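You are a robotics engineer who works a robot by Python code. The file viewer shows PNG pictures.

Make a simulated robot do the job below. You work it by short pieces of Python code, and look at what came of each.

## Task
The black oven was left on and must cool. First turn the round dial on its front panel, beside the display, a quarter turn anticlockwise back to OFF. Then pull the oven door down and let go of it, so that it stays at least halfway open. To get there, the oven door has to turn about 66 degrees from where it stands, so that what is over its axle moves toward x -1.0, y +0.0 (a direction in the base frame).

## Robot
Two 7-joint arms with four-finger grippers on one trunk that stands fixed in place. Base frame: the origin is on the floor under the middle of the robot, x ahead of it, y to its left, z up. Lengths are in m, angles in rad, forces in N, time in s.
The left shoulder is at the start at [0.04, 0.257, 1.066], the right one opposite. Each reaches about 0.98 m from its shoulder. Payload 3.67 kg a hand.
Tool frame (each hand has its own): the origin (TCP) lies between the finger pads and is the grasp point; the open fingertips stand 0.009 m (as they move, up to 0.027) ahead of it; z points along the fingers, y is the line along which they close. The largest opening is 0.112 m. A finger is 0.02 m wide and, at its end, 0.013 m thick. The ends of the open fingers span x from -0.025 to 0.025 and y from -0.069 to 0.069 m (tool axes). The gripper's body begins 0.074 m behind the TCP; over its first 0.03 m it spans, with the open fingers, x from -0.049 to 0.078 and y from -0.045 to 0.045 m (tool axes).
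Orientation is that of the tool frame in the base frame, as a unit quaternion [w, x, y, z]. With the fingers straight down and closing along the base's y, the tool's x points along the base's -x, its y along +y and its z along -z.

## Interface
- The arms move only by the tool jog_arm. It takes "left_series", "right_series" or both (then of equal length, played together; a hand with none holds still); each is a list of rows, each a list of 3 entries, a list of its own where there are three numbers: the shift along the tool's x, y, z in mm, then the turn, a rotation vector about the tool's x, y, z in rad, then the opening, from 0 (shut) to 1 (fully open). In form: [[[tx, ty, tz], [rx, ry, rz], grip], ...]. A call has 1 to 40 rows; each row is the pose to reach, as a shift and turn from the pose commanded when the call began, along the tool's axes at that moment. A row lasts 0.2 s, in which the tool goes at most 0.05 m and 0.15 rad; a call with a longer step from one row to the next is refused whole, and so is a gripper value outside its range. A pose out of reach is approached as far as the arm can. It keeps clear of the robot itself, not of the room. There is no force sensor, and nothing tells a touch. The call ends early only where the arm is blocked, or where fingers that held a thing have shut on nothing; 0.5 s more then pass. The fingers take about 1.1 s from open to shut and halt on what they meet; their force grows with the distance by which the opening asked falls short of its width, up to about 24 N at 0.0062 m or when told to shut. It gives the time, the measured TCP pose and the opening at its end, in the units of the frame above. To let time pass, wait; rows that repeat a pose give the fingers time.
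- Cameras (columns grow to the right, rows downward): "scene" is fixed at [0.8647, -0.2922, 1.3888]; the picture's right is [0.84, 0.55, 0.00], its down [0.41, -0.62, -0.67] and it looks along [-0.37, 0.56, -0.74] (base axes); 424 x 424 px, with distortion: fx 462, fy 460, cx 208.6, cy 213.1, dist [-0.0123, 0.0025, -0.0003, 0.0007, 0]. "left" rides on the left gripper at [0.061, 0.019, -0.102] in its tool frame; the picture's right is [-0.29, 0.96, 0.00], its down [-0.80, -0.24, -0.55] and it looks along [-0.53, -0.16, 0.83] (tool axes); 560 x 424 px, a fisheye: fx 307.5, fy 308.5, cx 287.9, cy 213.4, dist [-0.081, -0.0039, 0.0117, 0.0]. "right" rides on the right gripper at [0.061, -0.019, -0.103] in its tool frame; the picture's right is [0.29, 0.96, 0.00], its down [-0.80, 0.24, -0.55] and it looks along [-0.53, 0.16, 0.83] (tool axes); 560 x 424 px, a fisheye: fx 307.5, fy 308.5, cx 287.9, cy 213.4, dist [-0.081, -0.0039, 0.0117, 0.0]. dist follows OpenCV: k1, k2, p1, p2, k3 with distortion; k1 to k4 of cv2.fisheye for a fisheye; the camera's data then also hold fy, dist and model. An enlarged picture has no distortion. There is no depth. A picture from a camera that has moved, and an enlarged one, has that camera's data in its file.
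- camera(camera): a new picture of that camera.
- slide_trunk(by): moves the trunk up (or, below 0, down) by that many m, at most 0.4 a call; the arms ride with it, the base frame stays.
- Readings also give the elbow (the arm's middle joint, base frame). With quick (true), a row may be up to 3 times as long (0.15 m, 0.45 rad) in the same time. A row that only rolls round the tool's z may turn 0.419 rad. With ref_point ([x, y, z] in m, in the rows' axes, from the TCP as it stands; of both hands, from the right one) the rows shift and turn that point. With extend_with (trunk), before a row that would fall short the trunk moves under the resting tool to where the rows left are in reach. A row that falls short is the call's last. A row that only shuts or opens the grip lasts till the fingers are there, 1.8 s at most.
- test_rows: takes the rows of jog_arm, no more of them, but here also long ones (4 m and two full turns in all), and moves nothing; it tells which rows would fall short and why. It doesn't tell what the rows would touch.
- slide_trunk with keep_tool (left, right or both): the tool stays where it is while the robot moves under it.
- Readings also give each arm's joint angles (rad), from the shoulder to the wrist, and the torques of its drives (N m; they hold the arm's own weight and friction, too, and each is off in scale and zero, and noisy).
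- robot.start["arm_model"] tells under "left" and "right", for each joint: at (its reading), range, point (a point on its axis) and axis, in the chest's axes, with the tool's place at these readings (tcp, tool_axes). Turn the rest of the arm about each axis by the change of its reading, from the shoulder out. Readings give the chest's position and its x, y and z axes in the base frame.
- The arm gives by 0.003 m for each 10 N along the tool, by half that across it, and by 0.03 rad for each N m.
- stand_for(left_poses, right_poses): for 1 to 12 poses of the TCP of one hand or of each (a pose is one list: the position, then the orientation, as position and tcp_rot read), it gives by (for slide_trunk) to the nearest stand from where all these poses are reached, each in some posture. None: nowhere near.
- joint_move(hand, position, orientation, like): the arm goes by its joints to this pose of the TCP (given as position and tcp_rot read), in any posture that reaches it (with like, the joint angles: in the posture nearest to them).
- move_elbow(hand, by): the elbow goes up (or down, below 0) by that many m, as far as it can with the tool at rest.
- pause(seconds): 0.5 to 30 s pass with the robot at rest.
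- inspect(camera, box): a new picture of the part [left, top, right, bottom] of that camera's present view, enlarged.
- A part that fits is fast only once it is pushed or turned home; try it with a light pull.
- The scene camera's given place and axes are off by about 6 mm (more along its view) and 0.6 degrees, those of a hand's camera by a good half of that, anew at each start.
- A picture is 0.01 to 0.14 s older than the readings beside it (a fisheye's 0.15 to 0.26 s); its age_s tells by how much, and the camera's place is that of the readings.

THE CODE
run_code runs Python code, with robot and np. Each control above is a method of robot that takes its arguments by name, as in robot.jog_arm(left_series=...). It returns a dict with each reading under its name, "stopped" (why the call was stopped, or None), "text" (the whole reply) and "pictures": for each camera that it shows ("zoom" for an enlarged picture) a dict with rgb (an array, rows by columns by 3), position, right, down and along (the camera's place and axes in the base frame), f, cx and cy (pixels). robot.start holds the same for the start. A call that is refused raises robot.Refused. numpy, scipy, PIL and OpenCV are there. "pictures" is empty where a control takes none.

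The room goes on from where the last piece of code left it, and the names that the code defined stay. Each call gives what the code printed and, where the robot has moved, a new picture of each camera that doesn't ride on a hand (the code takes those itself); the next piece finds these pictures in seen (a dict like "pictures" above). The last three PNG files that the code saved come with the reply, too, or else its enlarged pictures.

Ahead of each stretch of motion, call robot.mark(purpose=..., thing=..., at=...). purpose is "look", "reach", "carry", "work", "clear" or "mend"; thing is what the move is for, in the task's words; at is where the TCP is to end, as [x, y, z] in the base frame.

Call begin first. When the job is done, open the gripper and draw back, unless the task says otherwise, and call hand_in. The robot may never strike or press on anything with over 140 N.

Request:
begin()

```text
The code runs in /workdir/runs/start0.
t: 0.0
left_position: [0.522, 0.3878, 0.9847]
left_tcp_rot: [0.0, -0.001, 1.0, 0.0]
left_width: 0.112
left_joint angles: [1.283, 1.161, -0.878, 1.815, 1.557, -2.009, 0.611]
left_joint torques: [21.29, 6.64, 14.3, 1.18, -0.1, -0.08, 0.05]
left_elbow: [0.1993, 0.5698, 1.0421]
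right_position: [0.5645, -0.1615, 0.9228]
right_tcp_rot: [0.0, 0.001, 1.0, 0.0]
right_width: 0.1119
right_joint angles: [1.222, 0.637, -0.942, 1.745, 1.339, -2.012, 0.967]
right_joint torques: [26.54, 2.56, 12.34, 2.34, -0.49, 0.02, -0.12]
right_elbow: [0.326, -0.444, 0.983]
trunk travel left (down, up): [-0.186, 0.328]
chest position: [0.0052, 0.0012, 1.0665]
chest axes: [[1.0, -0.0002, -0.0046], [0.0002, 1.0, -0.0009], [0.0046, 0.0009, 1.0]]
at 0 s; pictures: scene
```

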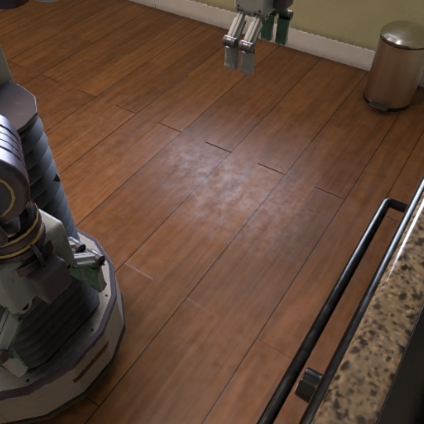

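```python
from PIL import Image
import json
print({k:(v if k!='pictures' else None) for k,v in robot.start.items()})
def save(p,name,s=1):
    im=Image.fromarray(np.asarray(p['rgb']).astype(np.uint8))
    if s!=1: im=im.resize((int(im.width*s),int(im.height*s)),Image.LANCZOS)
    im.save(name)
P={}
for c in ['left','right']:
    r=robot.camera(camera=c); P[c]=r['pictures'][c]; save(P[c],c+'.png',1.6)
    print({k:v for k,v in P[c].items() if k!='rgb'})
r=robot.inspect(camera='scene',box=[240,180,424,424]); z=r['pictures']['zoom']; save(z,'z.png');print({k:v for k,v in z.items() if k!='rgb'})
```

```text
{'stopped': None, 'text': 't: 0.0\nleft_position: [0.522, 0.3878, 0.9847]\nleft_tcp_rot: [0.0, -0.001, 1.0, 0.0]\nleft_width: 0.112\nleft_joint angles: [1.283, 1.161, -0.878, 1.815, 1.557, -2.009, 0.611]\nleft_joint torques: [21.29, 6.64, 14.3, 1.18, -0.1, -0.08, 0.05]\nleft_elbow: [0.1993, 0.5698, 1.0421]\nright_position: [0.5645, -0.1615, 0.9228]\nright_tcp_rot: [0.0, 0.001, 1.0, 0.0]\nright_width: 0.1119\nright_joint angles: [1.222, 0.637, -0.942, 1.745, 1.339, -2.012, 0.967]\nright_joint torques: [26.54, 2.56, 12.34, 2.34, -0.49, 0.02, -0.12]\nright_elbow: [0.326, -0.444, 0.983]\ntrunk travel left (down, up): [-0.186, 0.328]\nchest position: [0.0052, 0.0012, 1.0665]\nchest axes: [[1.0, -0.0002, -0.0046], [0.0002, 1.0, -0.0009], [0.0046, 0.0009, 1.0]]', 't': 0.0, 'left_position': [0.522, 0.3878, 0.9847], 'left_tcp_rot': [0.0, -0.001, 1.0, 0.0], 'left_width': 0.112, 'left_joint angles': [1.283, 1.161, -0.878, 1.815, 1.557, -2.009, 0.611], 'left_joint torques': [21.29, 6.64, 14.3, 1.18, -0.1, -0.08, 0.05], 'left_elbow': [0.1993, 0.5698, 1.0421], 'right_position': [0.5645, -0.1615, 0.9228], 'right_tcp_rot': [0.0, 0.001, 1.0, 0.0], 'right_width': 0.1119, 'right_joint angles':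 [1.222, 0.637, -0.942, 1.745, 1.339, -2.012, 0.967], 'right_joint torques': [26.54, 2.56, 12.34, 2.34, -0.49, 0.02, -0.12], 'right_elbow': [0.326, -0.444, 0.983], 'trunk travel left (down, up)': [-0.186, 0.328], 'chest position': [0.0052, 0.0012, 1.0665], 'chest axes': [[1.0, -0.0002, -0.0046], [0.0002, 1.0, -0.0009], [0.0046, 0.0009, 1.0]], 'pictures': None, 'arm_model': {'left': {'at': [1.28317, 1.16117, -0.87808, 1.81514, 1.55753, -2.00957, 0.61069], 'range': [[-1.15192, 2.96706], [-0.40143, 2.56563], [-2.56563, 2.56563], [0.03491, 2.51327], [-2.86234, 2.86234], [-2.00713, 2.00713], [-3.00197, 3.00197]], 'point': [[0.0351, 0.1801, 0.0013], [0.0351, 0.2556, 0.0013], [0.0754, 0.3523, -0.0103], [0.1972, 0.5681, -0.024], [0.3102, 0.528, 0.0308], [0.5108, 0.3868, 0.1477], [0.5112, 0.3869, 0.0927]], 'axis': [[0.0, -1.0, -0.0009], [0.2792, -0.0009, 0.9602], [-0.3824, -0.9174, 0.1104], [0.3477, -0.2535, -0.9027], [-0.7381, 0.5197, -0.4302], [-0.5735, -0.8192, -0.0056], [-0.0081, -0.0011, 1.0]], 'slides': [False, False, False, False, False, False, False], 'tcp': [0.5126, 0.3871, -0.0738], 'tool_axes': [[-1.0, 0.0001, -0.0081], [0.0001, 1.0, 0.0011], [0.0081, 0.0011, -1.0]]}, 'right': {'at': [1.22103, 0.63635, -0.94283, 1.74568, 1.33884, -2.01271, 0.96656], 'range': [[-1.15192, 2.96706], [-0.40143, 2.56563], [-2.56563, 2.56563], [0.03491, 2.51327], [-2.86234, 2.86234], [-2.00713, 2.00713], [-3.00197, 3.00197]], 'point': [[0.0351, -0.1821, 0.0009], [0.0351, -0.2575, 0.0008], [0.1149, -0.3201, -0.0279], [0.3222, -0.4452, -0.0823], [0.4151, -0.3654, -0.0335], [0.5535, -0.1633, 0.0839], [0.554, -0.1633, 0.0289]], 'axis': [[0.0, -1.0, -0.0009], [-0.3383, 0.0009, -0.9411], [0.7569, -0.594, -0.2726], [-0.0548, -0.4733, 0.8792], [0.5096, 0.7439, 0.4323], [0.8231, -0.5679, 0.007], [0.0086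, 0.0003, -1.0]], 'slides': [False, False, False, False, False, False, False], 'tcp': [0.5554, -0.1632, -0.1376], 'tool_axes': [[-1.0, -0.0004, -0.0086], [-0.0004, 1.0, 0.0003], [0.0086, 0.0003, -1.0]]}}}
{'position': array([0.4606, 0.4073, 1.088 ]), 'right': array([2.879e-01, 9.576e-01, 2.000e-04]), 'down': array([ 0.7981, -0.2401,  0.5526]), 'along': array([ 0.5292, -0.159 , -0.8334]), 'f': 307.5, 'cx': 287.9, 'cy': 213.4, 'fy': 308.5, 'dist': array([-0.081 , -0.0039,  0.0117,  0.    ]), 'model': 'fisheye', 'age_s': 0.163}
{'position': array([ 0.5026, -0.1798,  1.0252]), 'right': array([-0.2882,  0.9575, -0.0012]), 'down': array([0.7971, 0.2407, 0.5537]), 'along': array([ 0.5306,  0.1586, -0.8327]), 'f': 307.5, 'cx': 287.9, 'cy': 213.4, 'fy': 308.5, 'dist': array([-0.081 , -0.0039,  0.0117,  0.    ]), 'model': 'fisheye', 'age_s': 0.227}
{'position': array([ 0.8647, -0.2922,  1.3888]), 'right': array([0.8369, 0.5473, 0.    ]), 'down': array([ 0.4059, -0.6206, -0.6709]), 'along': array([-0.3672,  0.5615, -0.7415]), 'f': 795.9, 'cx': 47.0, 'cy': 57.3, 'age_s': 0.114}
at 0 s; pictures: left.png, right.png, z.png
```

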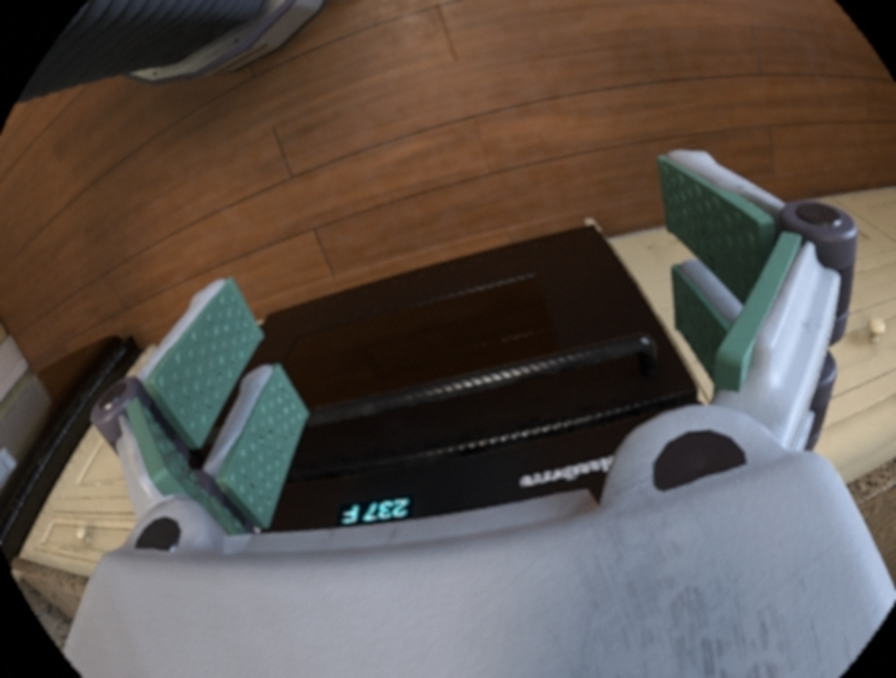

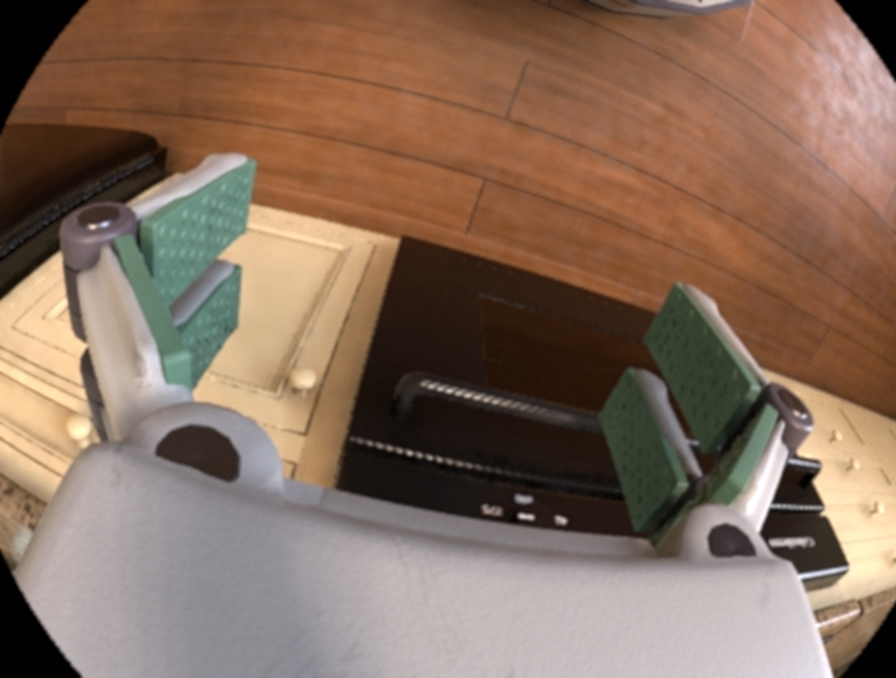

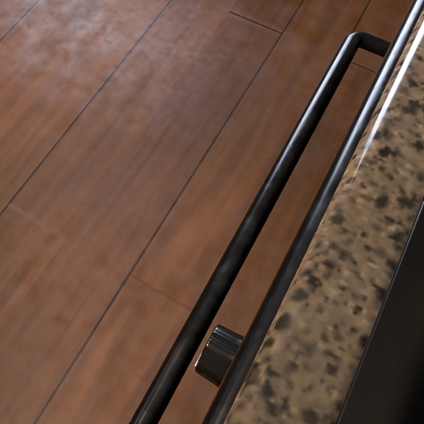

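```python
Z={}
def insp(cam,box,name,s=2,gain=1.0):
    r=robot.inspect(camera=cam,box=box); z=r['pictures']['zoom']; Z[name]=z
    a=np.asarray(z['rgb']).astype(float)/255
    a=(a**(1/gain)*255).astype(np.uint8)
    im=Image.fromarray(a); im=im.resize((int(im.width*s),int(im.height*s)),Image.LANCZOS); im.save(name+'.png')
    print(name,z['rgb'].shape,{k:v for k,v in z.items() if k!='rgb'})
    return z
insp('right',[280,280,380,350],'rd',gain=1.6)
insp('scene',[275,350,345,420],'sd',gain=1.6)
insp('scene',[360,170,424,234],'sh',gain=1.6)
```

```text
rd (560, 560, 3) {'position': array([ 0.5026, -0.1798,  1.0252]), 'right': array([-0.2882,  0.9575, -0.0012]), 'down': array([0.7971, 0.2407, 0.5537]), 'along': array([ 0.5306,  0.1586, -0.8327]), 'f': 1512.3, 'cx': 42.4, 'cy': -269.2, 'age_s': 0.227}
sd (424, 424, 3) {'position': array([ 0.8647, -0.2922,  1.3888]), 'right': array([0.8369, 0.5473, 0.    ]), 'down': array([ 0.4059, -0.6206, -0.6709]), 'along': array([-0.3672,  0.5615, -0.7415]), 'f': 2767.7, 'cx': -396.8, 'cy': -825.3, 'age_s': 0.114}
sh (424, 424, 3) {'position': array([ 0.8647, -0.2922,  1.3888]), 'right': array([0.8369, 0.5473, 0.    ]), 'down': array([ 0.4059, -0.6206, -0.6709]), 'along': array([-0.3672,  0.5615, -0.7415]), 'f': 3042.0, 'cx': -997.1, 'cy': 285.3, 'age_s': 0.114}
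at 0 s; pictures: rd.png, sd.png, sh.png
```

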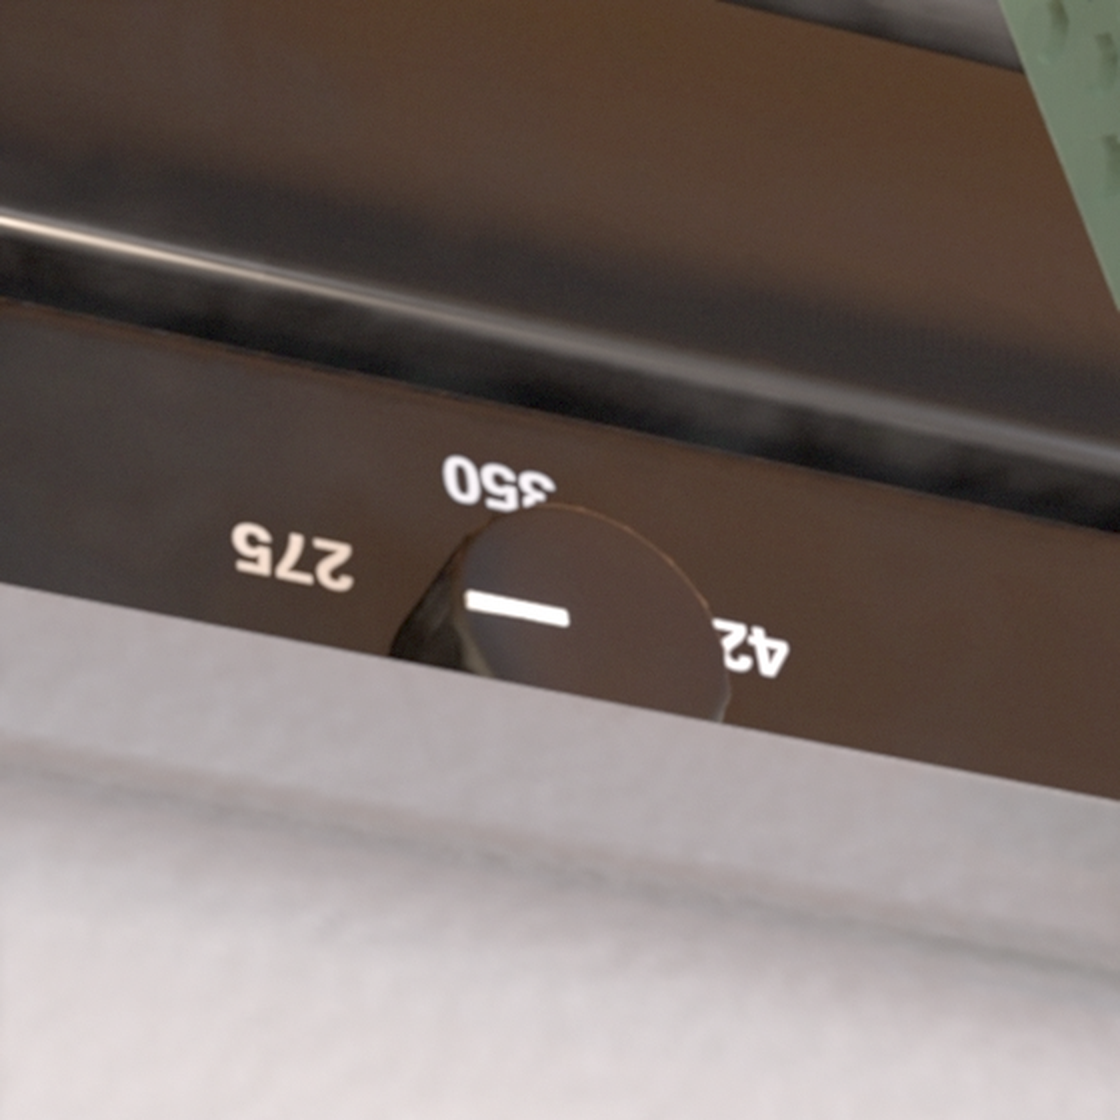

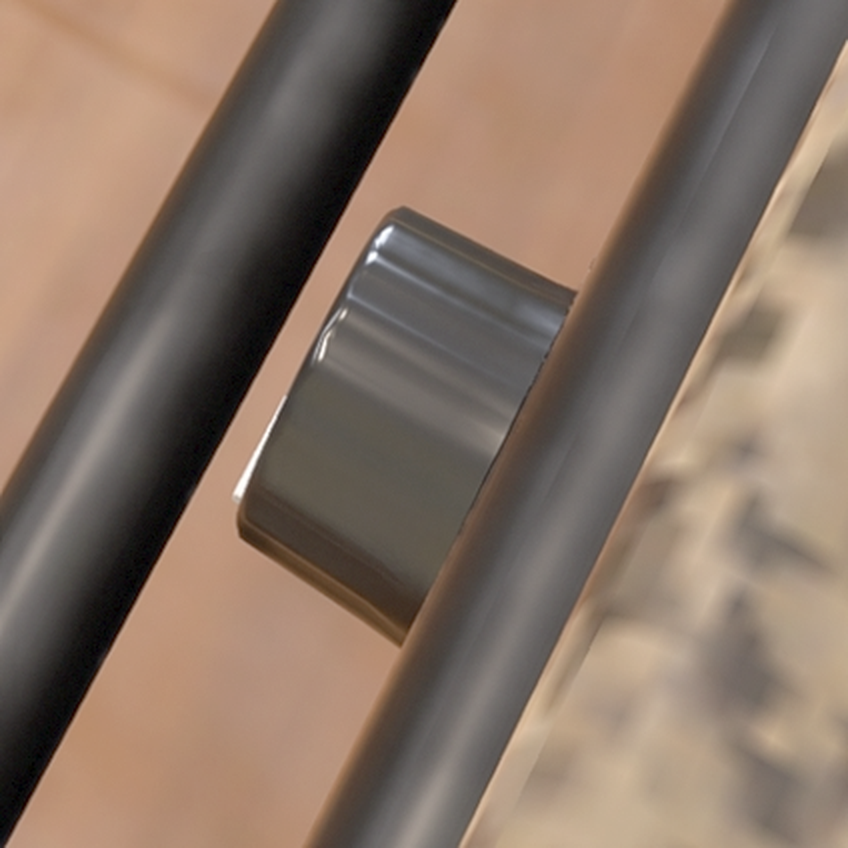

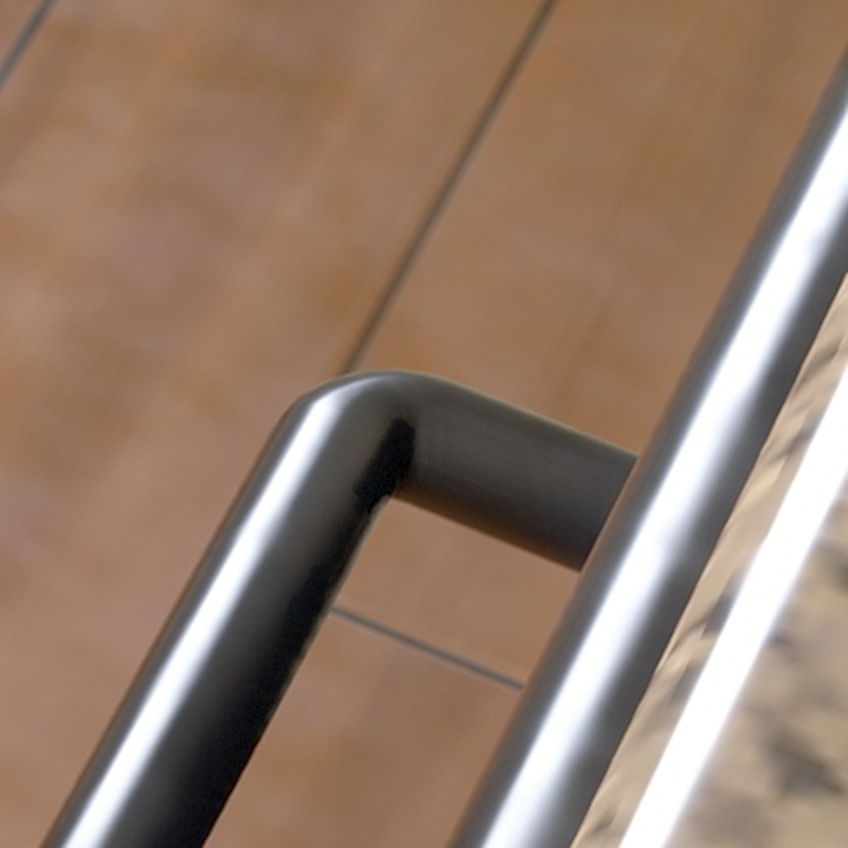

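```python
def ray(z,u,v,s=2):
    u=(u+0.5)/s-0.5; v=(v+0.5)/s-0.5
    d=z['along']+z['right']*(u-z['cx'])/z['f']+z['down']*(v-z['cy'])/z.get('fy',z['f'])
    return np.array(z['position']),d/np.linalg.norm(d)
def tri(*rs):
    A=np.zeros((3,3));b=np.zeros(3)
    for o,d in rs:
        M=np.eye(3)-np.outer(d,d);A+=M;b+=M@o
    p=np.linalg.solve(A,b)
    return p.round(4),[round(float(np.linalg.norm(np.cross(p-o,d))),4) for o,d in rs]
def hit(r,ax,val):
    o,d=r; return (o+d*(val-o[ax])/d[ax]).round(4)
print('ptr outer',tri(ray(Z['rd'],466,600),ray(Z['sd'],236,497)))
print('ptr inner',tri(ray(Z['rd'],569,617),ray(Z['sd'],284,398)))
insp('left',[350,120,460,270],'lh',gain=1.8)
insp('right',[200,130,320,310],'rh',gain=1.8)
insp('right',[470,270,550,380],'rl',gain=1.8)
```

```text
ptr outer (array([ 0.8309, -0.0283,  0.7667]), [0.0014, 0.0014])
ptr inner (array([ 0.8303, -0.0142,  0.7664]), [0.0021, 0.0021])
lh (560, 560, 3) {'position': array([0.4606, 0.4073, 1.088 ]), 'right': array([2.879e-01, 9.576e-01, 2.000e-04]), 'down': array([ 0.7981, -0.2401,  0.5526]), 'along': array([ 0.5292, -0.159 , -0.8334]), 'f': 956.9, 'cx': -145.0, 'cy': 352.8, 'age_s': 0.163}
rh (560, 560, 3) {'position': array([ 0.5026, -0.1798,  1.0252]), 'right': array([-0.2882,  0.9575, -0.0012]), 'down': array([0.7971, 0.2407, 0.5537]), 'along': array([ 0.5306,  0.1586, -0.8327]), 'f': 891.2, 'cx': 368.9, 'cy': 257.7, 'age_s': 0.227}
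rl (560, 560, 3) {'position': array([ 0.5026, -0.1798,  1.0252]), 'right': array([-0.2882,  0.9575, -0.0012]), 'down': array([0.7971, 0.2407, 0.5537]), 'along': array([ 0.5306,  0.1586, -0.8327]), 'f': 590.3, 'cx': -421.0, 'cy': -96.1, 'age_s': 0.227}
at 0 s; pictures: lh.png, rh.png, rl.png
```

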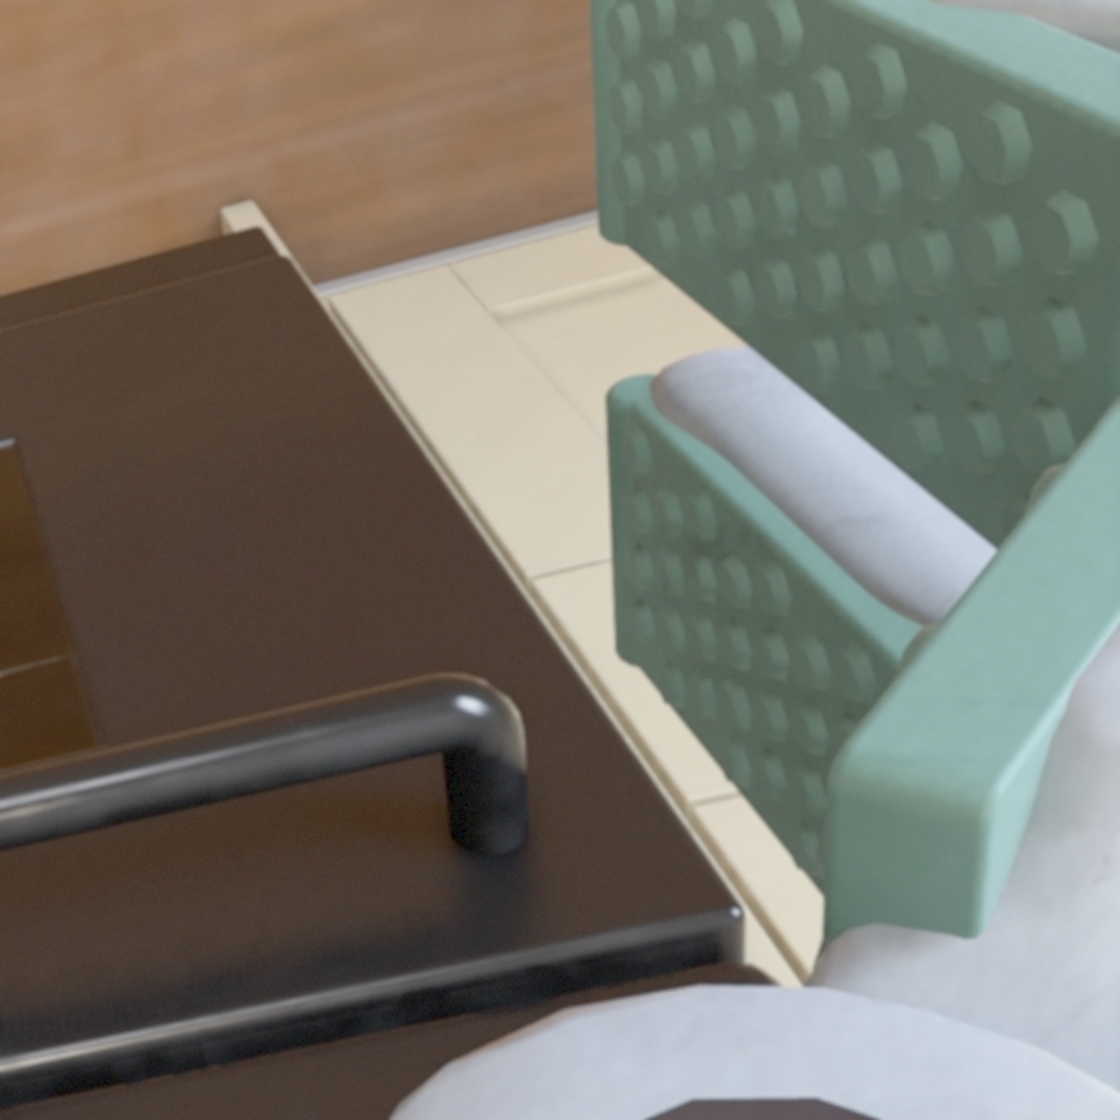

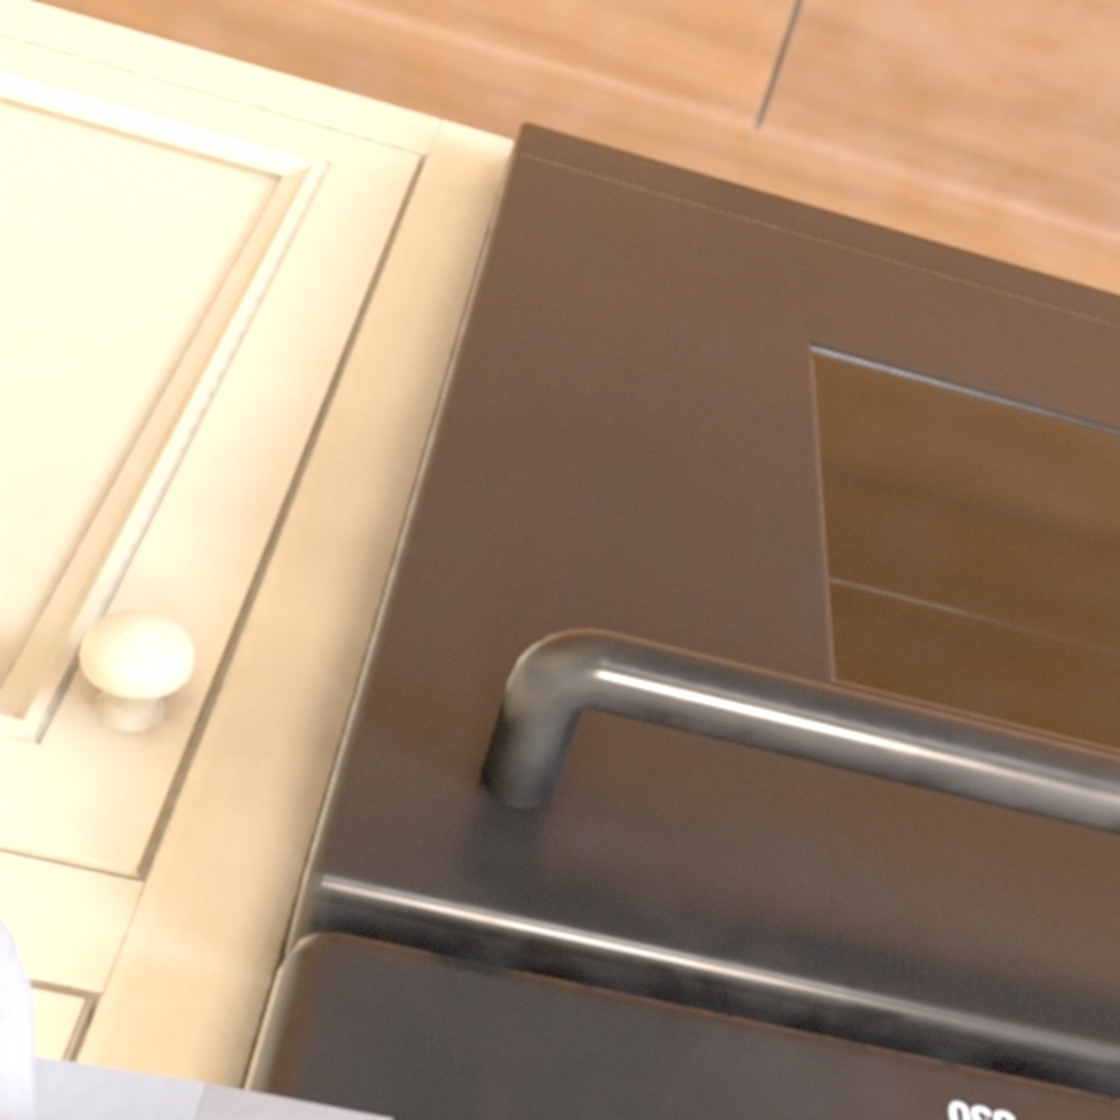

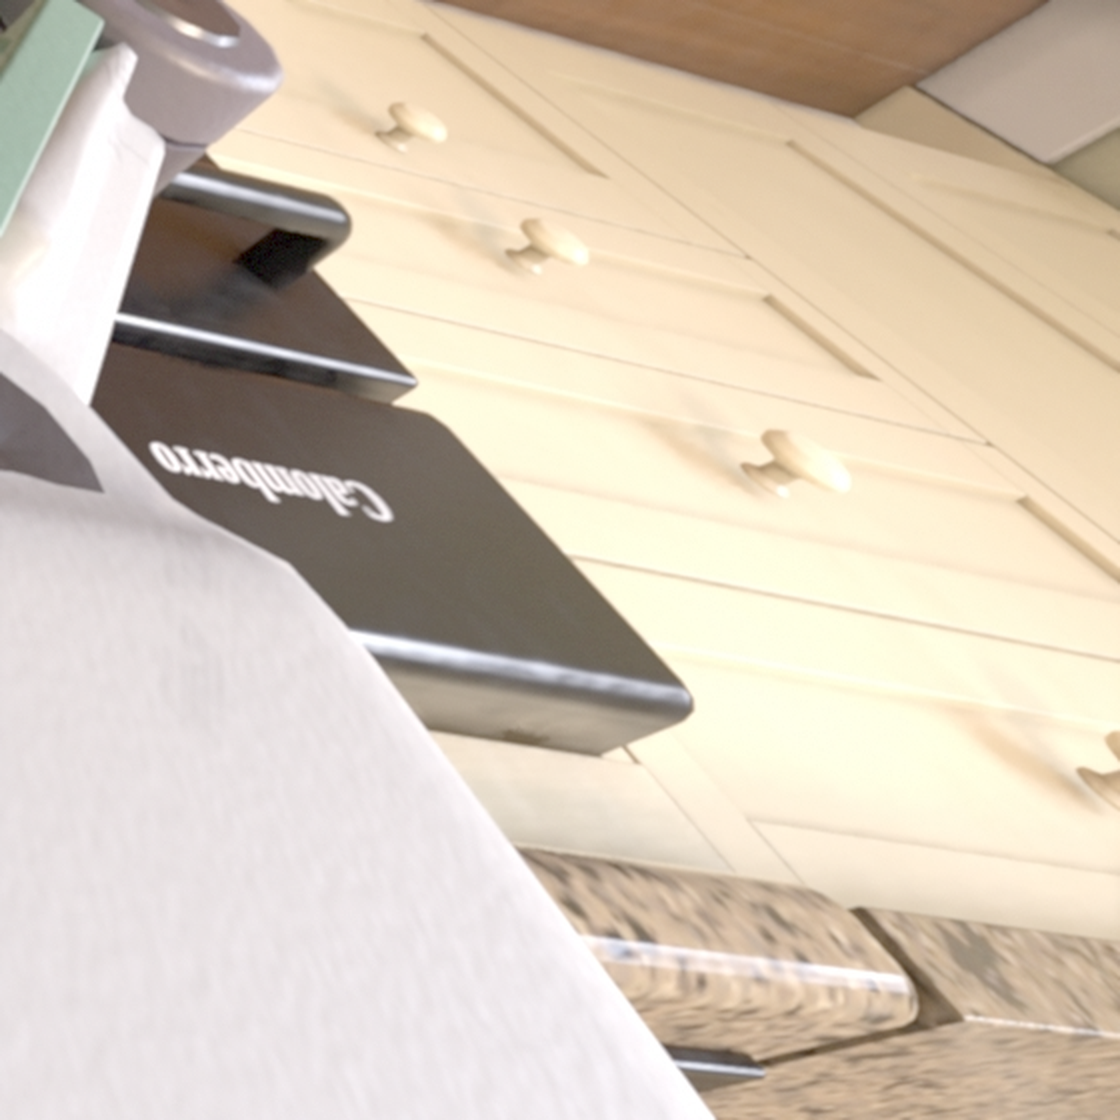

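```python
print('handle L corner',tri(ray(Z['lh'],484,712),ray(Z['sh'],368,425),ray(Z['rl'],322,222)))
print('handle L corner',tri(ray(Z['lh'],484,712),ray(Z['rl'],322,222)))
print('door TL',tri(ray(Z['lh'],737,912),ray(Z['rl'],412,381)))
for x in [0.85,0.855,0.86]:
    print(x,'door BL',hit(ray(Z['lh'],282,257),0,x),'oven BL',hit(ray(Z['lh'],262,228),0,x),'door BR',hit(ray(Z['rh'],518,155),0,x),'door TR',hit(ray(Z['rh'],322,880),0,x),'postR',hit(ray(Z['rh'],516,782),0,x),'postL',hit(ray(Z['lh'],490,830),0,x))
insp('left',[130,160,300,340],'lm',gain=1.8)
insp('right',[240,140,460,340],'rm',gain=1.8)
insp('scene',[0,80,200,424],'sb',gain=1.5)
```

```text
handle L corner (array([0.8125, 0.5277, 0.6399]), [0.0032, 0.0041, 0.0052])
handle L corner (array([0.8143, 0.5303, 0.6401]), [0.0037, 0.0037])
door TL (array([0.8581, 0.5762, 0.6924]), [0.0029, 0.0029])
0.85 door BL [0.85   0.5741 0.2116] oven BL [0.85   0.5742 0.1716] door BR [ 0.85   -0.1871  0.2145] door TR [ 0.85   -0.187   0.6967] postR [ 0.85   -0.1417  0.6452] postL [0.85   0.5275 0.6432]
0.855 door BL [0.855  0.5763 0.2004] oven BL [0.855  0.5764 0.1599] door BR [ 0.855  -0.1872  0.2029] door TR [ 0.855  -0.1871  0.692 ] postR [ 0.855  -0.1412  0.6397] postL [0.855  0.529  0.6374]
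0.86 door BL [0.86   0.5784 0.1891] oven BL [0.86   0.5785 0.1481] door BR [ 0.86   -0.1873  0.1912] door TR [ 0.86   -0.1873  0.6873] postR [ 0.86   -0.1406  0.6343] postL [0.86   0.5306 0.6317]
lm (560, 560, 3) {'position': array([0.4606, 0.4073, 1.088 ]), 'right': array([2.879e-01, 9.576e-01, 2.000e-04]), 'down': array([ 0.7981, -0.2401,  0.5526]), 'along': array([ 0.5292, -0.159 , -0.8334]), 'f': 792.7, 'cx': 514.9, 'cy': 157.2, 'age_s': 0.163}
rm (560, 560, 3) {'position': array([ 0.5026, -0.1798,  1.0252]), 'right': array([-0.2882,  0.9575, -0.0012]), 'down': array([0.7971, 0.2407, 0.5537]), 'along': array([ 0.5306,  0.1586, -0.8327]), 'f': 634.0, 'cx': 107.5, 'cy': 203.9, 'age_s': 0.227}
sb (424, 424, 3) {'position': array([ 0.8647, -0.2922,  1.3888]), 'right': array([0.8369, 0.5473, 0.    ]), 'down': array([ 0.4059, -0.6206, -0.6709]), 'along': array([-0.3672,  0.5615, -0.7415]), 'f': 564.1, 'cx': 267.1, 'cy': 163.7, 'age_s': 0.114}
at 0 s; pictures: lm.png, rm.png, sb.png
```

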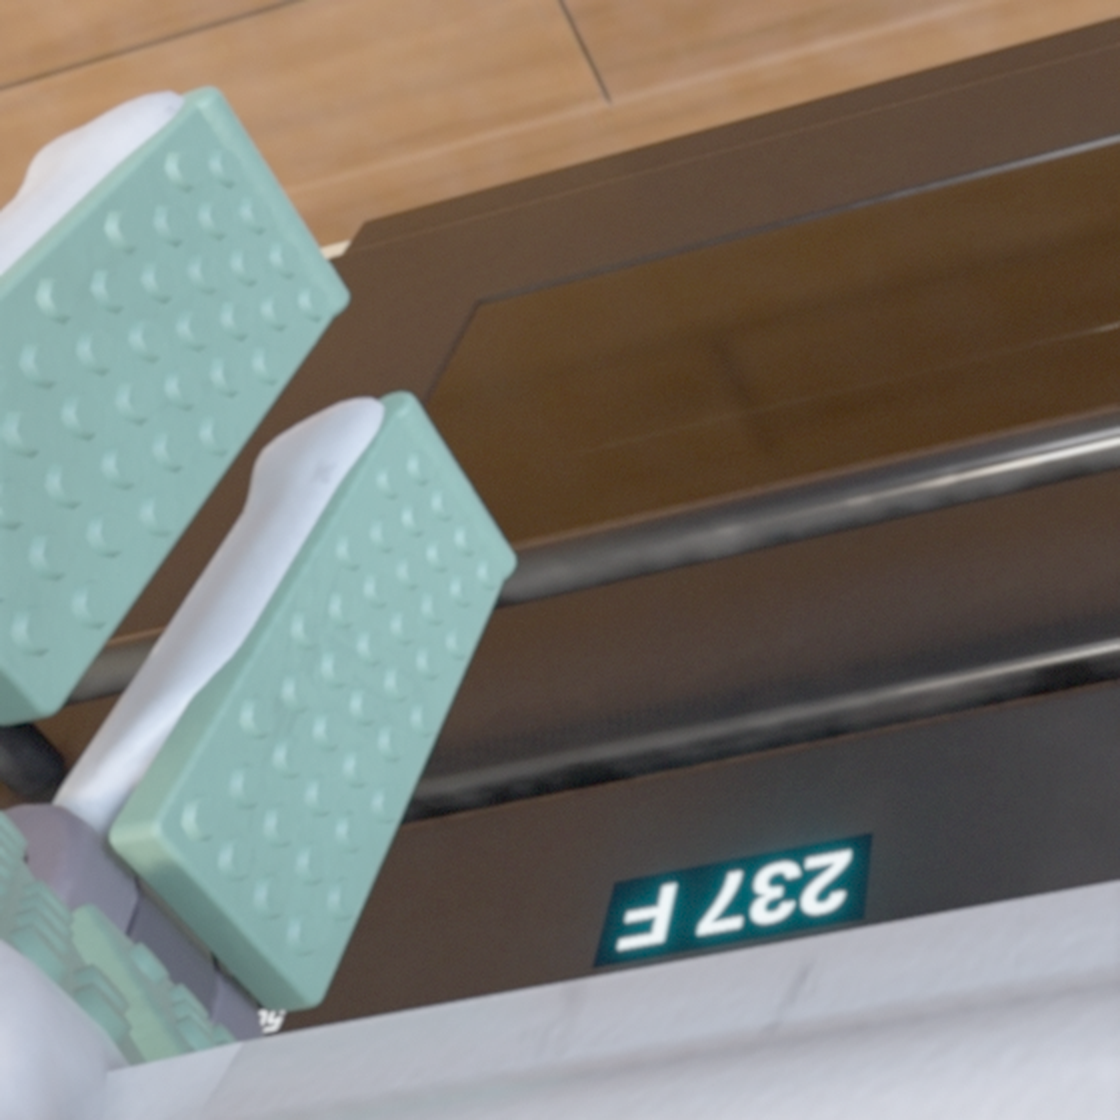

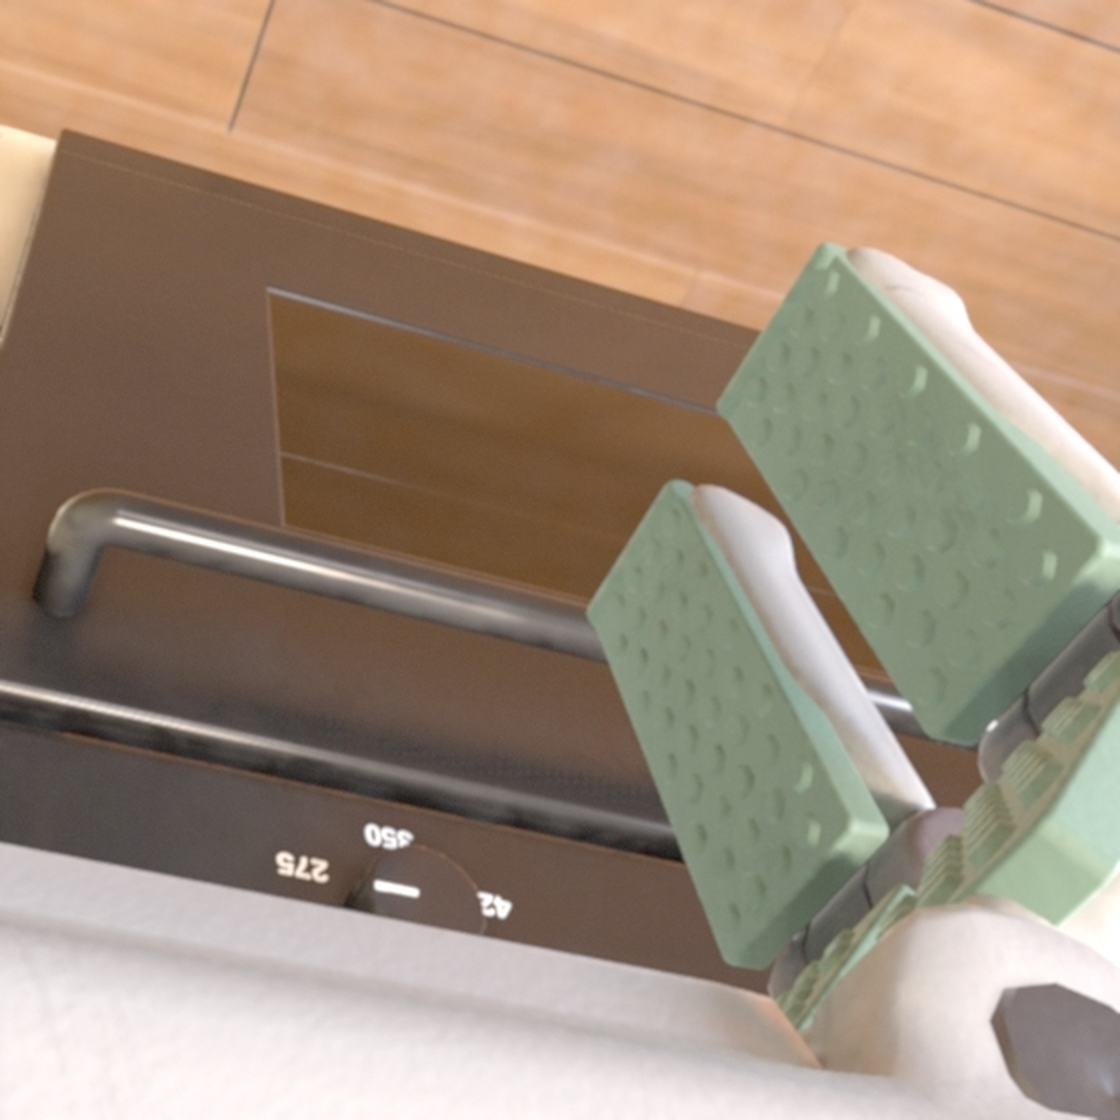

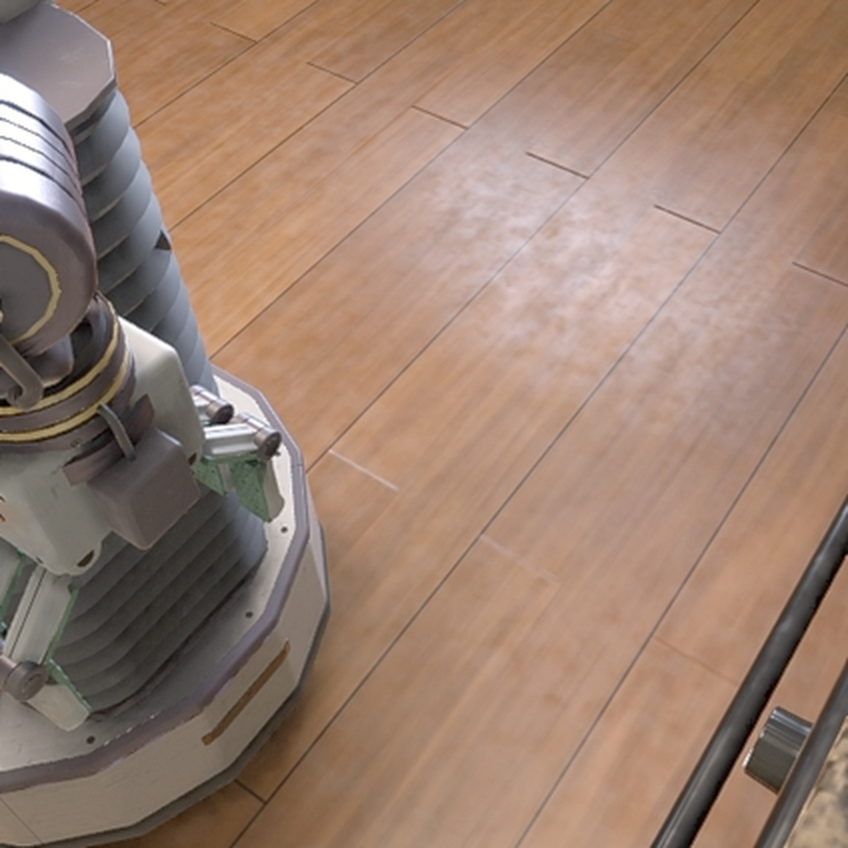

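```python
from scipy.spatial.transform import Rotation as Rot, Slerp
print('window BR',tri(ray(Z['lm'],478,302),ray(Z['rm'],267,289)))
print('oven BR',tri(ray(Z['lm'],363,222),ray(Z['rm'],62,129)))
for zz in [0,0.1,0.2,0.25,0.3]:
    print(zz,hit(ray(Z['sb'],328,600),2,zz),hit(ray(Z['sb'],225,785),2,zz),hit(ray(Z['sb'],305,510),2,zz),hit(ray(Z['sb'],200,710),2,zz))
def q2R(q): return Rot.from_quat([q[1],q[2],q[3],q[0]]).as_matrix()
def R2q(R):
    q=Rot.from_matrix(R).as_quat(); return [float(q[3]),float(q[0]),float(q[1]),float(q[2])]
def Ry(a): return Rot.from_rotvec([0,a,0]).as_matrix()
def Rz(a): return Rot.from_rotvec([0,0,a]).as_matrix()
Rdown=np.diag([-1.,1,-1])
def Rp(pitch_deg,roll=0): return Ry(-np.radians(90-pitch_deg))@Rdown@Rz(np.radians(roll))
print(Rp(0).round(2))
H=np.array([0.87,0,0.21])
def bar(th,y,H=H,b0=(0.813,0.64)):
    b=np.array([b0[0],y,b0[1]]); return H+Ry(-np.radians(th))@(b-H)
for roll in [0,180]:
  for y in [0.2,0.3,0.42]:
    poses=[list(map(float,bar(th,y)))+R2q(Rp(45-(45-12)*th/66,roll)) for th in np.linspace(0,66,6)]
    poses.append(list(map(float,bar(66,y)-0.09*Rp(12)[:,2]))+R2q(Rp(12,roll)))
    try:
        r=robot.stand_for(left_poses=poses); print(roll,y,r['text'])
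    except robot.Refused as e: print(e)
poses=[[0.826,-0.01,0.767]+R2q(Rp(0,r)) for r in [0,-45,-90]]
print(robot.stand_for(right_poses=poses)['text'])
```

```text
window BR (array([ 0.8504, -0.0415,  0.3233]), [0.0039, 0.0039])
oven BR (array([ 0.8574, -0.1893,  0.1466]), [0.0038, 0.0038])
0 [ 0.2149  0.1868 -0.    ] [ 0.272  -0.0732  0.    ] [0.0932 0.2796 0.    ] [ 0.1794 -0.0213  0.    ]
0.1 [0.2617 0.1523 0.1   ] [ 0.3146 -0.0889  0.1   ] [0.1487 0.2385 0.1   ] [ 0.2287 -0.0408  0.1   ]
0.2 [0.3085 0.1178 0.2   ] [ 0.3573 -0.1047  0.2   ] [0.2043 0.1973 0.2   ] [ 0.2781 -0.0603  0.2   ]
0.25 [0.3319 0.1006 0.25  ] [ 0.3787 -0.1126  0.25  ] [0.2321 0.1767 0.25  ] [ 0.3028 -0.0701  0.25  ]
0.3 [0.3553 0.0833 0.3   ] [ 0.4    -0.1205  0.3   ] [0.2598 0.1561 0.3   ] [ 0.3274 -0.0798  0.3   ]
[[-0.  0.  1.]
 [ 0.  1.  0.]
 [-1.  0. -0.]]
0 0.2 by: None
0 0.3 by: -0.1
0 0.42 by: -0.1
180 0.2 by: None
180 0.3 by: -0.1
180 0.42 by: -0.1
by: -0.1
at 0 s; pictures: scene
```

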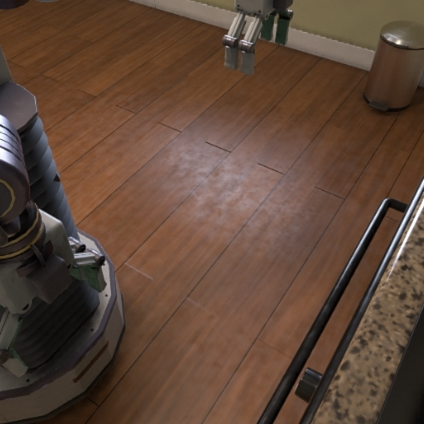

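```python
AM=robot.start['arm_model']
chest0=np.array(robot.start['chest position']); CA=np.array(robot.start['chest axes']).T
def fk(hand,q,dz=0):
    m=AM[hand]; T=np.eye(4); pts=[];axs=[]
    for i in range(7):
        p=np.array(m['point'][i]);a=np.array(m['axis'][i]);a=a/np.linalg.norm(a)
        pts.append(T[:3,:3]@p+T[:3,3]);axs.append(T[:3,:3]@a)
        R=Rot.from_rotvec(a*(q[i]-m['at'][i])).as_matrix(); M=np.eye(4);M[:3,:3]=R;M[:3,3]=p-R@p;T=T@M
    c=chest0+[0,0,dz]
    tcp=CA@(T[:3,:3]@m['tcp']+T[:3,3])+c; R=CA@T[:3,:3]@np.array(m['tool_axes']).T
    return tcp,R,np.array(pts)@CA.T+c,np.array(axs)@CA.T
def ik(hand,q,p,R,dz=0,it=60):
    q=np.array(q,float); rg=np.array(AM[hand]['range'])
    for k in range(it):
        t,Rc,pts,axs=fk(hand,q,dz)
        e=np.r_[p-t,0.3*Rot.from_matrix(R@Rc.T).as_rotvec()]
        if np.linalg.norm(e)<1e-5: break
        J=np.vstack([np.cross(axs,t-pts).T,0.3*axs.T])
        q=np.clip(q+J.T@np.linalg.solve(J@J.T+1e-4*np.eye(6),e),rg[:,0],rg[:,1])
    return q,np.linalg.norm(e)
def interp(p0,R0,p1,R1,n):
    s=Slerp([0,1],Rot.from_matrix([R0,R1]))
    return [(np.array(p0)+(np.array(p1)-np.array(p0))*t,s(t).as_matrix()) for t in np.linspace(0,1,n+1)[1:]]
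def sim(hand,q,poses,dz,every=4):
    for i,(p,R) in enumerate(poses):
        q,e=ik(hand,q,p,R,dz)
        if i%every==every-1 or i==len(poses)-1:
            pts=fk(hand,q,dz)[2]; print(i,p.round(3),q.round(2),round(e,4),'elb',pts[3].round(2),'wr',pts[5].round(2))
    return q
dz=-0.14
ql=robot.start['left_joint angles'];qr=robot.start['right_joint angles']
pl=np.array(robot.start['left_position'])+[0,0,dz];pr=np.array(robot.start['right_position'])+[0,0,dz]
print(fk('left',ql)[0],fk('right',qr)[0])
D=np.array([0.826,-0.01,0.767])
print('right'); sim('right',qr,interp(pr,Rdown,D-[0.08,0,0],Rp(0),12)+interp(D-[0.08,0,0],Rp(0),D,Rp(0),4)+interp(D,Rp(0),D,Rp(0,-90),4),dz)
for roll in [90,-90]:
  y=0.40
  print('left',roll)
  R0=Rp(40,roll);b=bar(0,y)
  ps=interp(pl,Rdown,b-0.08*R0[:,2],R0,12)+interp(b-0.08*R0[:,2],R0,b,R0,4)+[(bar(th,y),Rp(40-(40-8)*th/66,roll)) for th in np.linspace(0,66,17)[1:]]
  ps+=interp(ps[-1][0],ps[-1][1],ps[-1][0]-0.09*ps[-1][1][:,2],ps[-1][1],4)
  sim('left',ql,ps,dz)
```

```text
[0.51773615 0.38810358 0.98993531] [ 0.5604324  -0.16260429  0.92722615]
right
3 [ 0.625 -0.111  0.778] [ 1.2   0.62 -1.05  1.88  0.89 -1.68  1.02] 0.0 elb [ 0.33 -0.44  0.83] wr [ 0.51 -0.11  0.97]
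7 [ 0.686 -0.061  0.772] [ 1.16  0.57 -1.23  1.88  0.29 -1.38  1.21] 0.0 elb [ 0.33 -0.42  0.81] wr [ 0.49 -0.06  0.88]
11 [ 0.746 -0.01   0.767] [ 1.09  0.41 -1.38  1.62 -0.43 -1.17  1.56] 0.0 elb [ 0.34 -0.37  0.78] wr [ 0.52 -0.01  0.77]
15 [ 0.826 -0.01   0.767] [ 1.15  0.29 -1.37  1.31 -0.43 -0.98  1.61] 0.0 elb [ 0.36 -0.33  0.79] wr [ 0.6  -0.01  0.77]
19 [ 0.826 -0.01   0.767] [ 1.47  0.28 -1.83  1.31 -0.19 -1.07  0.34] 0.0 elb [ 0.38 -0.32  0.89] wr [ 0.6  -0.01  0.77]
left 90
3 [0.599 0.392 0.794] [ 1.24  1.12 -0.99  1.82  1.2  -1.75  0.08] 0.0 elb [0.22 0.56 0.89] wr [0.54 0.36 1.  ]
7 [0.675 0.396 0.743] [ 1.16  1.12 -1.08  1.79  0.94 -1.33 -0.37] 0.0 elb [0.21 0.56 0.87] wr [0.55 0.36 0.92]
11 [0.752 0.4   0.691] [ 1.08  1.09 -1.16  1.61  0.84 -0.8  -0.88] 0.0 elb [0.21 0.55 0.85] wr [0.58 0.4  0.83]
15 [0.813 0.4   0.64 ] [ 1.09  0.9  -1.19  1.31  0.85 -0.7  -0.98] 0.0 elb [0.26 0.51 0.83] wr [0.64 0.4  0.78]
19 [0.693 0.4   0.606] [ 0.79  1.2  -1.13  1.77  0.34 -0.59 -0.44] 0.0 elb [0.16 0.57 0.83] wr [0.51 0.4  0.72]
23 [0.588 0.4   0.54 ] [ 0.36  1.33 -1.02  1.95 -0.46 -0.6   0.25] 0.0 elb [0.1  0.59 0.83] wr [0.39 0.4  0.63]
27 [0.506 0.4   0.446] [ 0.1   1.24 -1.06  1.83 -1.12 -0.79  0.75] 0.0 elb [0.07 0.58 0.79] wr [0.29 0.4  0.51]
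31 [0.454 0.4   0.333] [ 0.04  0.96 -1.15  1.42 -1.55 -1.    1.09] 0.0 elb [0.06 0.53 0.7 ] wr [0.23 0.4  0.36]
35 [0.365 0.4   0.345] [-0.11  1.06 -1.18  1.56 -1.56 -1.15  1.06] 0.0 elb [0.03 0.55 0.73] wr [0.15 0.4  0.38]
left -90
3 [0.599 0.392 0.794] [ 1.13  1.19 -0.86  1.75  1.48 -1.57  0.97] 0.0 elb [0.19 0.57 0.88] wr [0.54 0.43 1.  ]
7 [0.675 0.396 0.743] [ 0.98  1.18 -0.87  1.72  1.28 -1.14  1.47] 0.0 elb [0.18 0.57 0.86] wr [0.55 0.43 0.92]
11 [0.752 0.4   0.691] [ 0.88  1.03 -0.89  1.61  0.79 -0.88  2.17] 0.0 elb [0.21 0.55 0.81] wr [0.58 0.4  0.83]
15 [0.813 0.4   0.64 ] [ 0.93  0.84 -0.93  1.31  0.78 -0.77  2.05] 0.0 elb [0.26 0.5  0.79] wr [0.64 0.4  0.78]
19 [0.693 0.4   0.606] [ 0.55  1.14 -0.84  1.77  0.38 -0.63  2.54] 0.0 elb [0.15 0.57 0.8 ] wr [0.51 0.4  0.72]
23 [0.588 0.4   0.54 ] [-0.13  1.13 -0.41  1.95 -0.3  -0.52  3.  ] 0.0 elb [0.05 0.57 0.76] wr [0.39 0.4  0.63]
27 [0.506 0.4   0.446] [-0.51  0.48  0.04  1.83 -0.96 -0.09  3.  ] 0.0 elb [-0.08  0.42  0.64] wr [0.29 0.4  0.51]
31 [0.454 0.4   0.333] [-0.34 -0.14  0.51  1.42 -1.    0.64  2.44] 0.0 elb [-0.05  0.22  0.59] wr [0.23 0.4  0.36]
35 [0.365 0.4   0.345] [-0.53 -0.2   0.55  1.56 -0.97  0.72  2.44] 0.0 elb [-0.11  0.2   0.61] wr [0.15 0.4  0.38]
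at 0 s; pictures: none, as the robot has not moved
```

```python
last=dict(robot.start)
def cur(hand): return np.array(last[hand+'_position']),q2R(last[hand+'_tcp_rot'])
def rows_of(base,poses,grips):
    p0,R0=base
    if np.isscalar(grips): grips=[grips]*len(poses)
    return [[(R0.T@(p-p0)*1000).tolist(),Rot.from_matrix(R0.T@R).as_rotvec().tolist(),float(g)] for (p,R),g in zip(poses,grips)]
CMD={}
def jog(hand,poses,grips,test=False,**kw):
    global last
    base=CMD.get(hand) or cur(hand)
    rows=rows_of(base,poses,grips)
    if test:
        r=robot.test_rows(**{hand+'_series':rows}); print('TEST',r['text']); return r
    r=robot.jog_arm(**{hand+'_series':rows},**kw); last={**last,**r}
    CMD[hand]=poses[-1] if not r['stopped'] else None
    print(r['text']); p,R=cur(hand)
    print('err mm',((p-poses[-1][0])*1000).round(1),'rot',Rot.from_matrix(R@poses[-1][1].T).as_rotvec().round(4))
    return r
pre=np.array([0.765,-0.01,0.767])
robot.mark(purpose='reach',thing='the round dial',at=pre.tolist())
r=robot.slide_trunk(by=-0.14); last={**last,**r}; print(r['text'])
p0,R0=cur('right')
ps=interp(p0,R0,pre,Rp(0),12)
t=jog('right',ps,np.linspace(1,0.65,12),test=True)
print({k:v for k,v in t.items() if k!='pictures'})
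```

```text
t: 2.3
left_position: [0.5214, 0.3904, 0.8448]
left_tcp_rot: [0.0, -0.001, 1.0, -0.001]
left_width: 0.112
left_joint angles: [1.293, 1.161, -0.887, 1.812, 1.562, -2.011, 0.609]
left_joint torques: [21.06, 6.48, 14.08, 1.71, -0.13, 0.06, 0.05]
left_elbow: [0.2037, 0.5704, 0.8983]
right_position: [0.5635, -0.1622, 0.7811]
right_tcp_rot: [0.0, 0.001, 1.0, 0.0]
right_width: 0.1119
right_joint angles: [1.227, 0.635, -0.944, 1.742, 1.342, -2.014, 0.967]
right_joint torques: [26.14, 3.16, 11.74, 2.65, -0.53, 0.07, -0.16]
right_elbow: [0.3258, -0.445, 0.8412]
trunk travel left (down, up): [-0.046, 0.468]
chest position: [0.0043, 0.0013, 0.9234]
chest axes: [[1.0, 0.0, -0.0044], [0.0, 1.0, -0.0009], [0.0044, 0.0009, 1.0]]
TEST every row is in reach
{'stopped': None, 'text': 'every row is in reach', 'every row is in reach': ''}
at 2 s; pictures: scene
```

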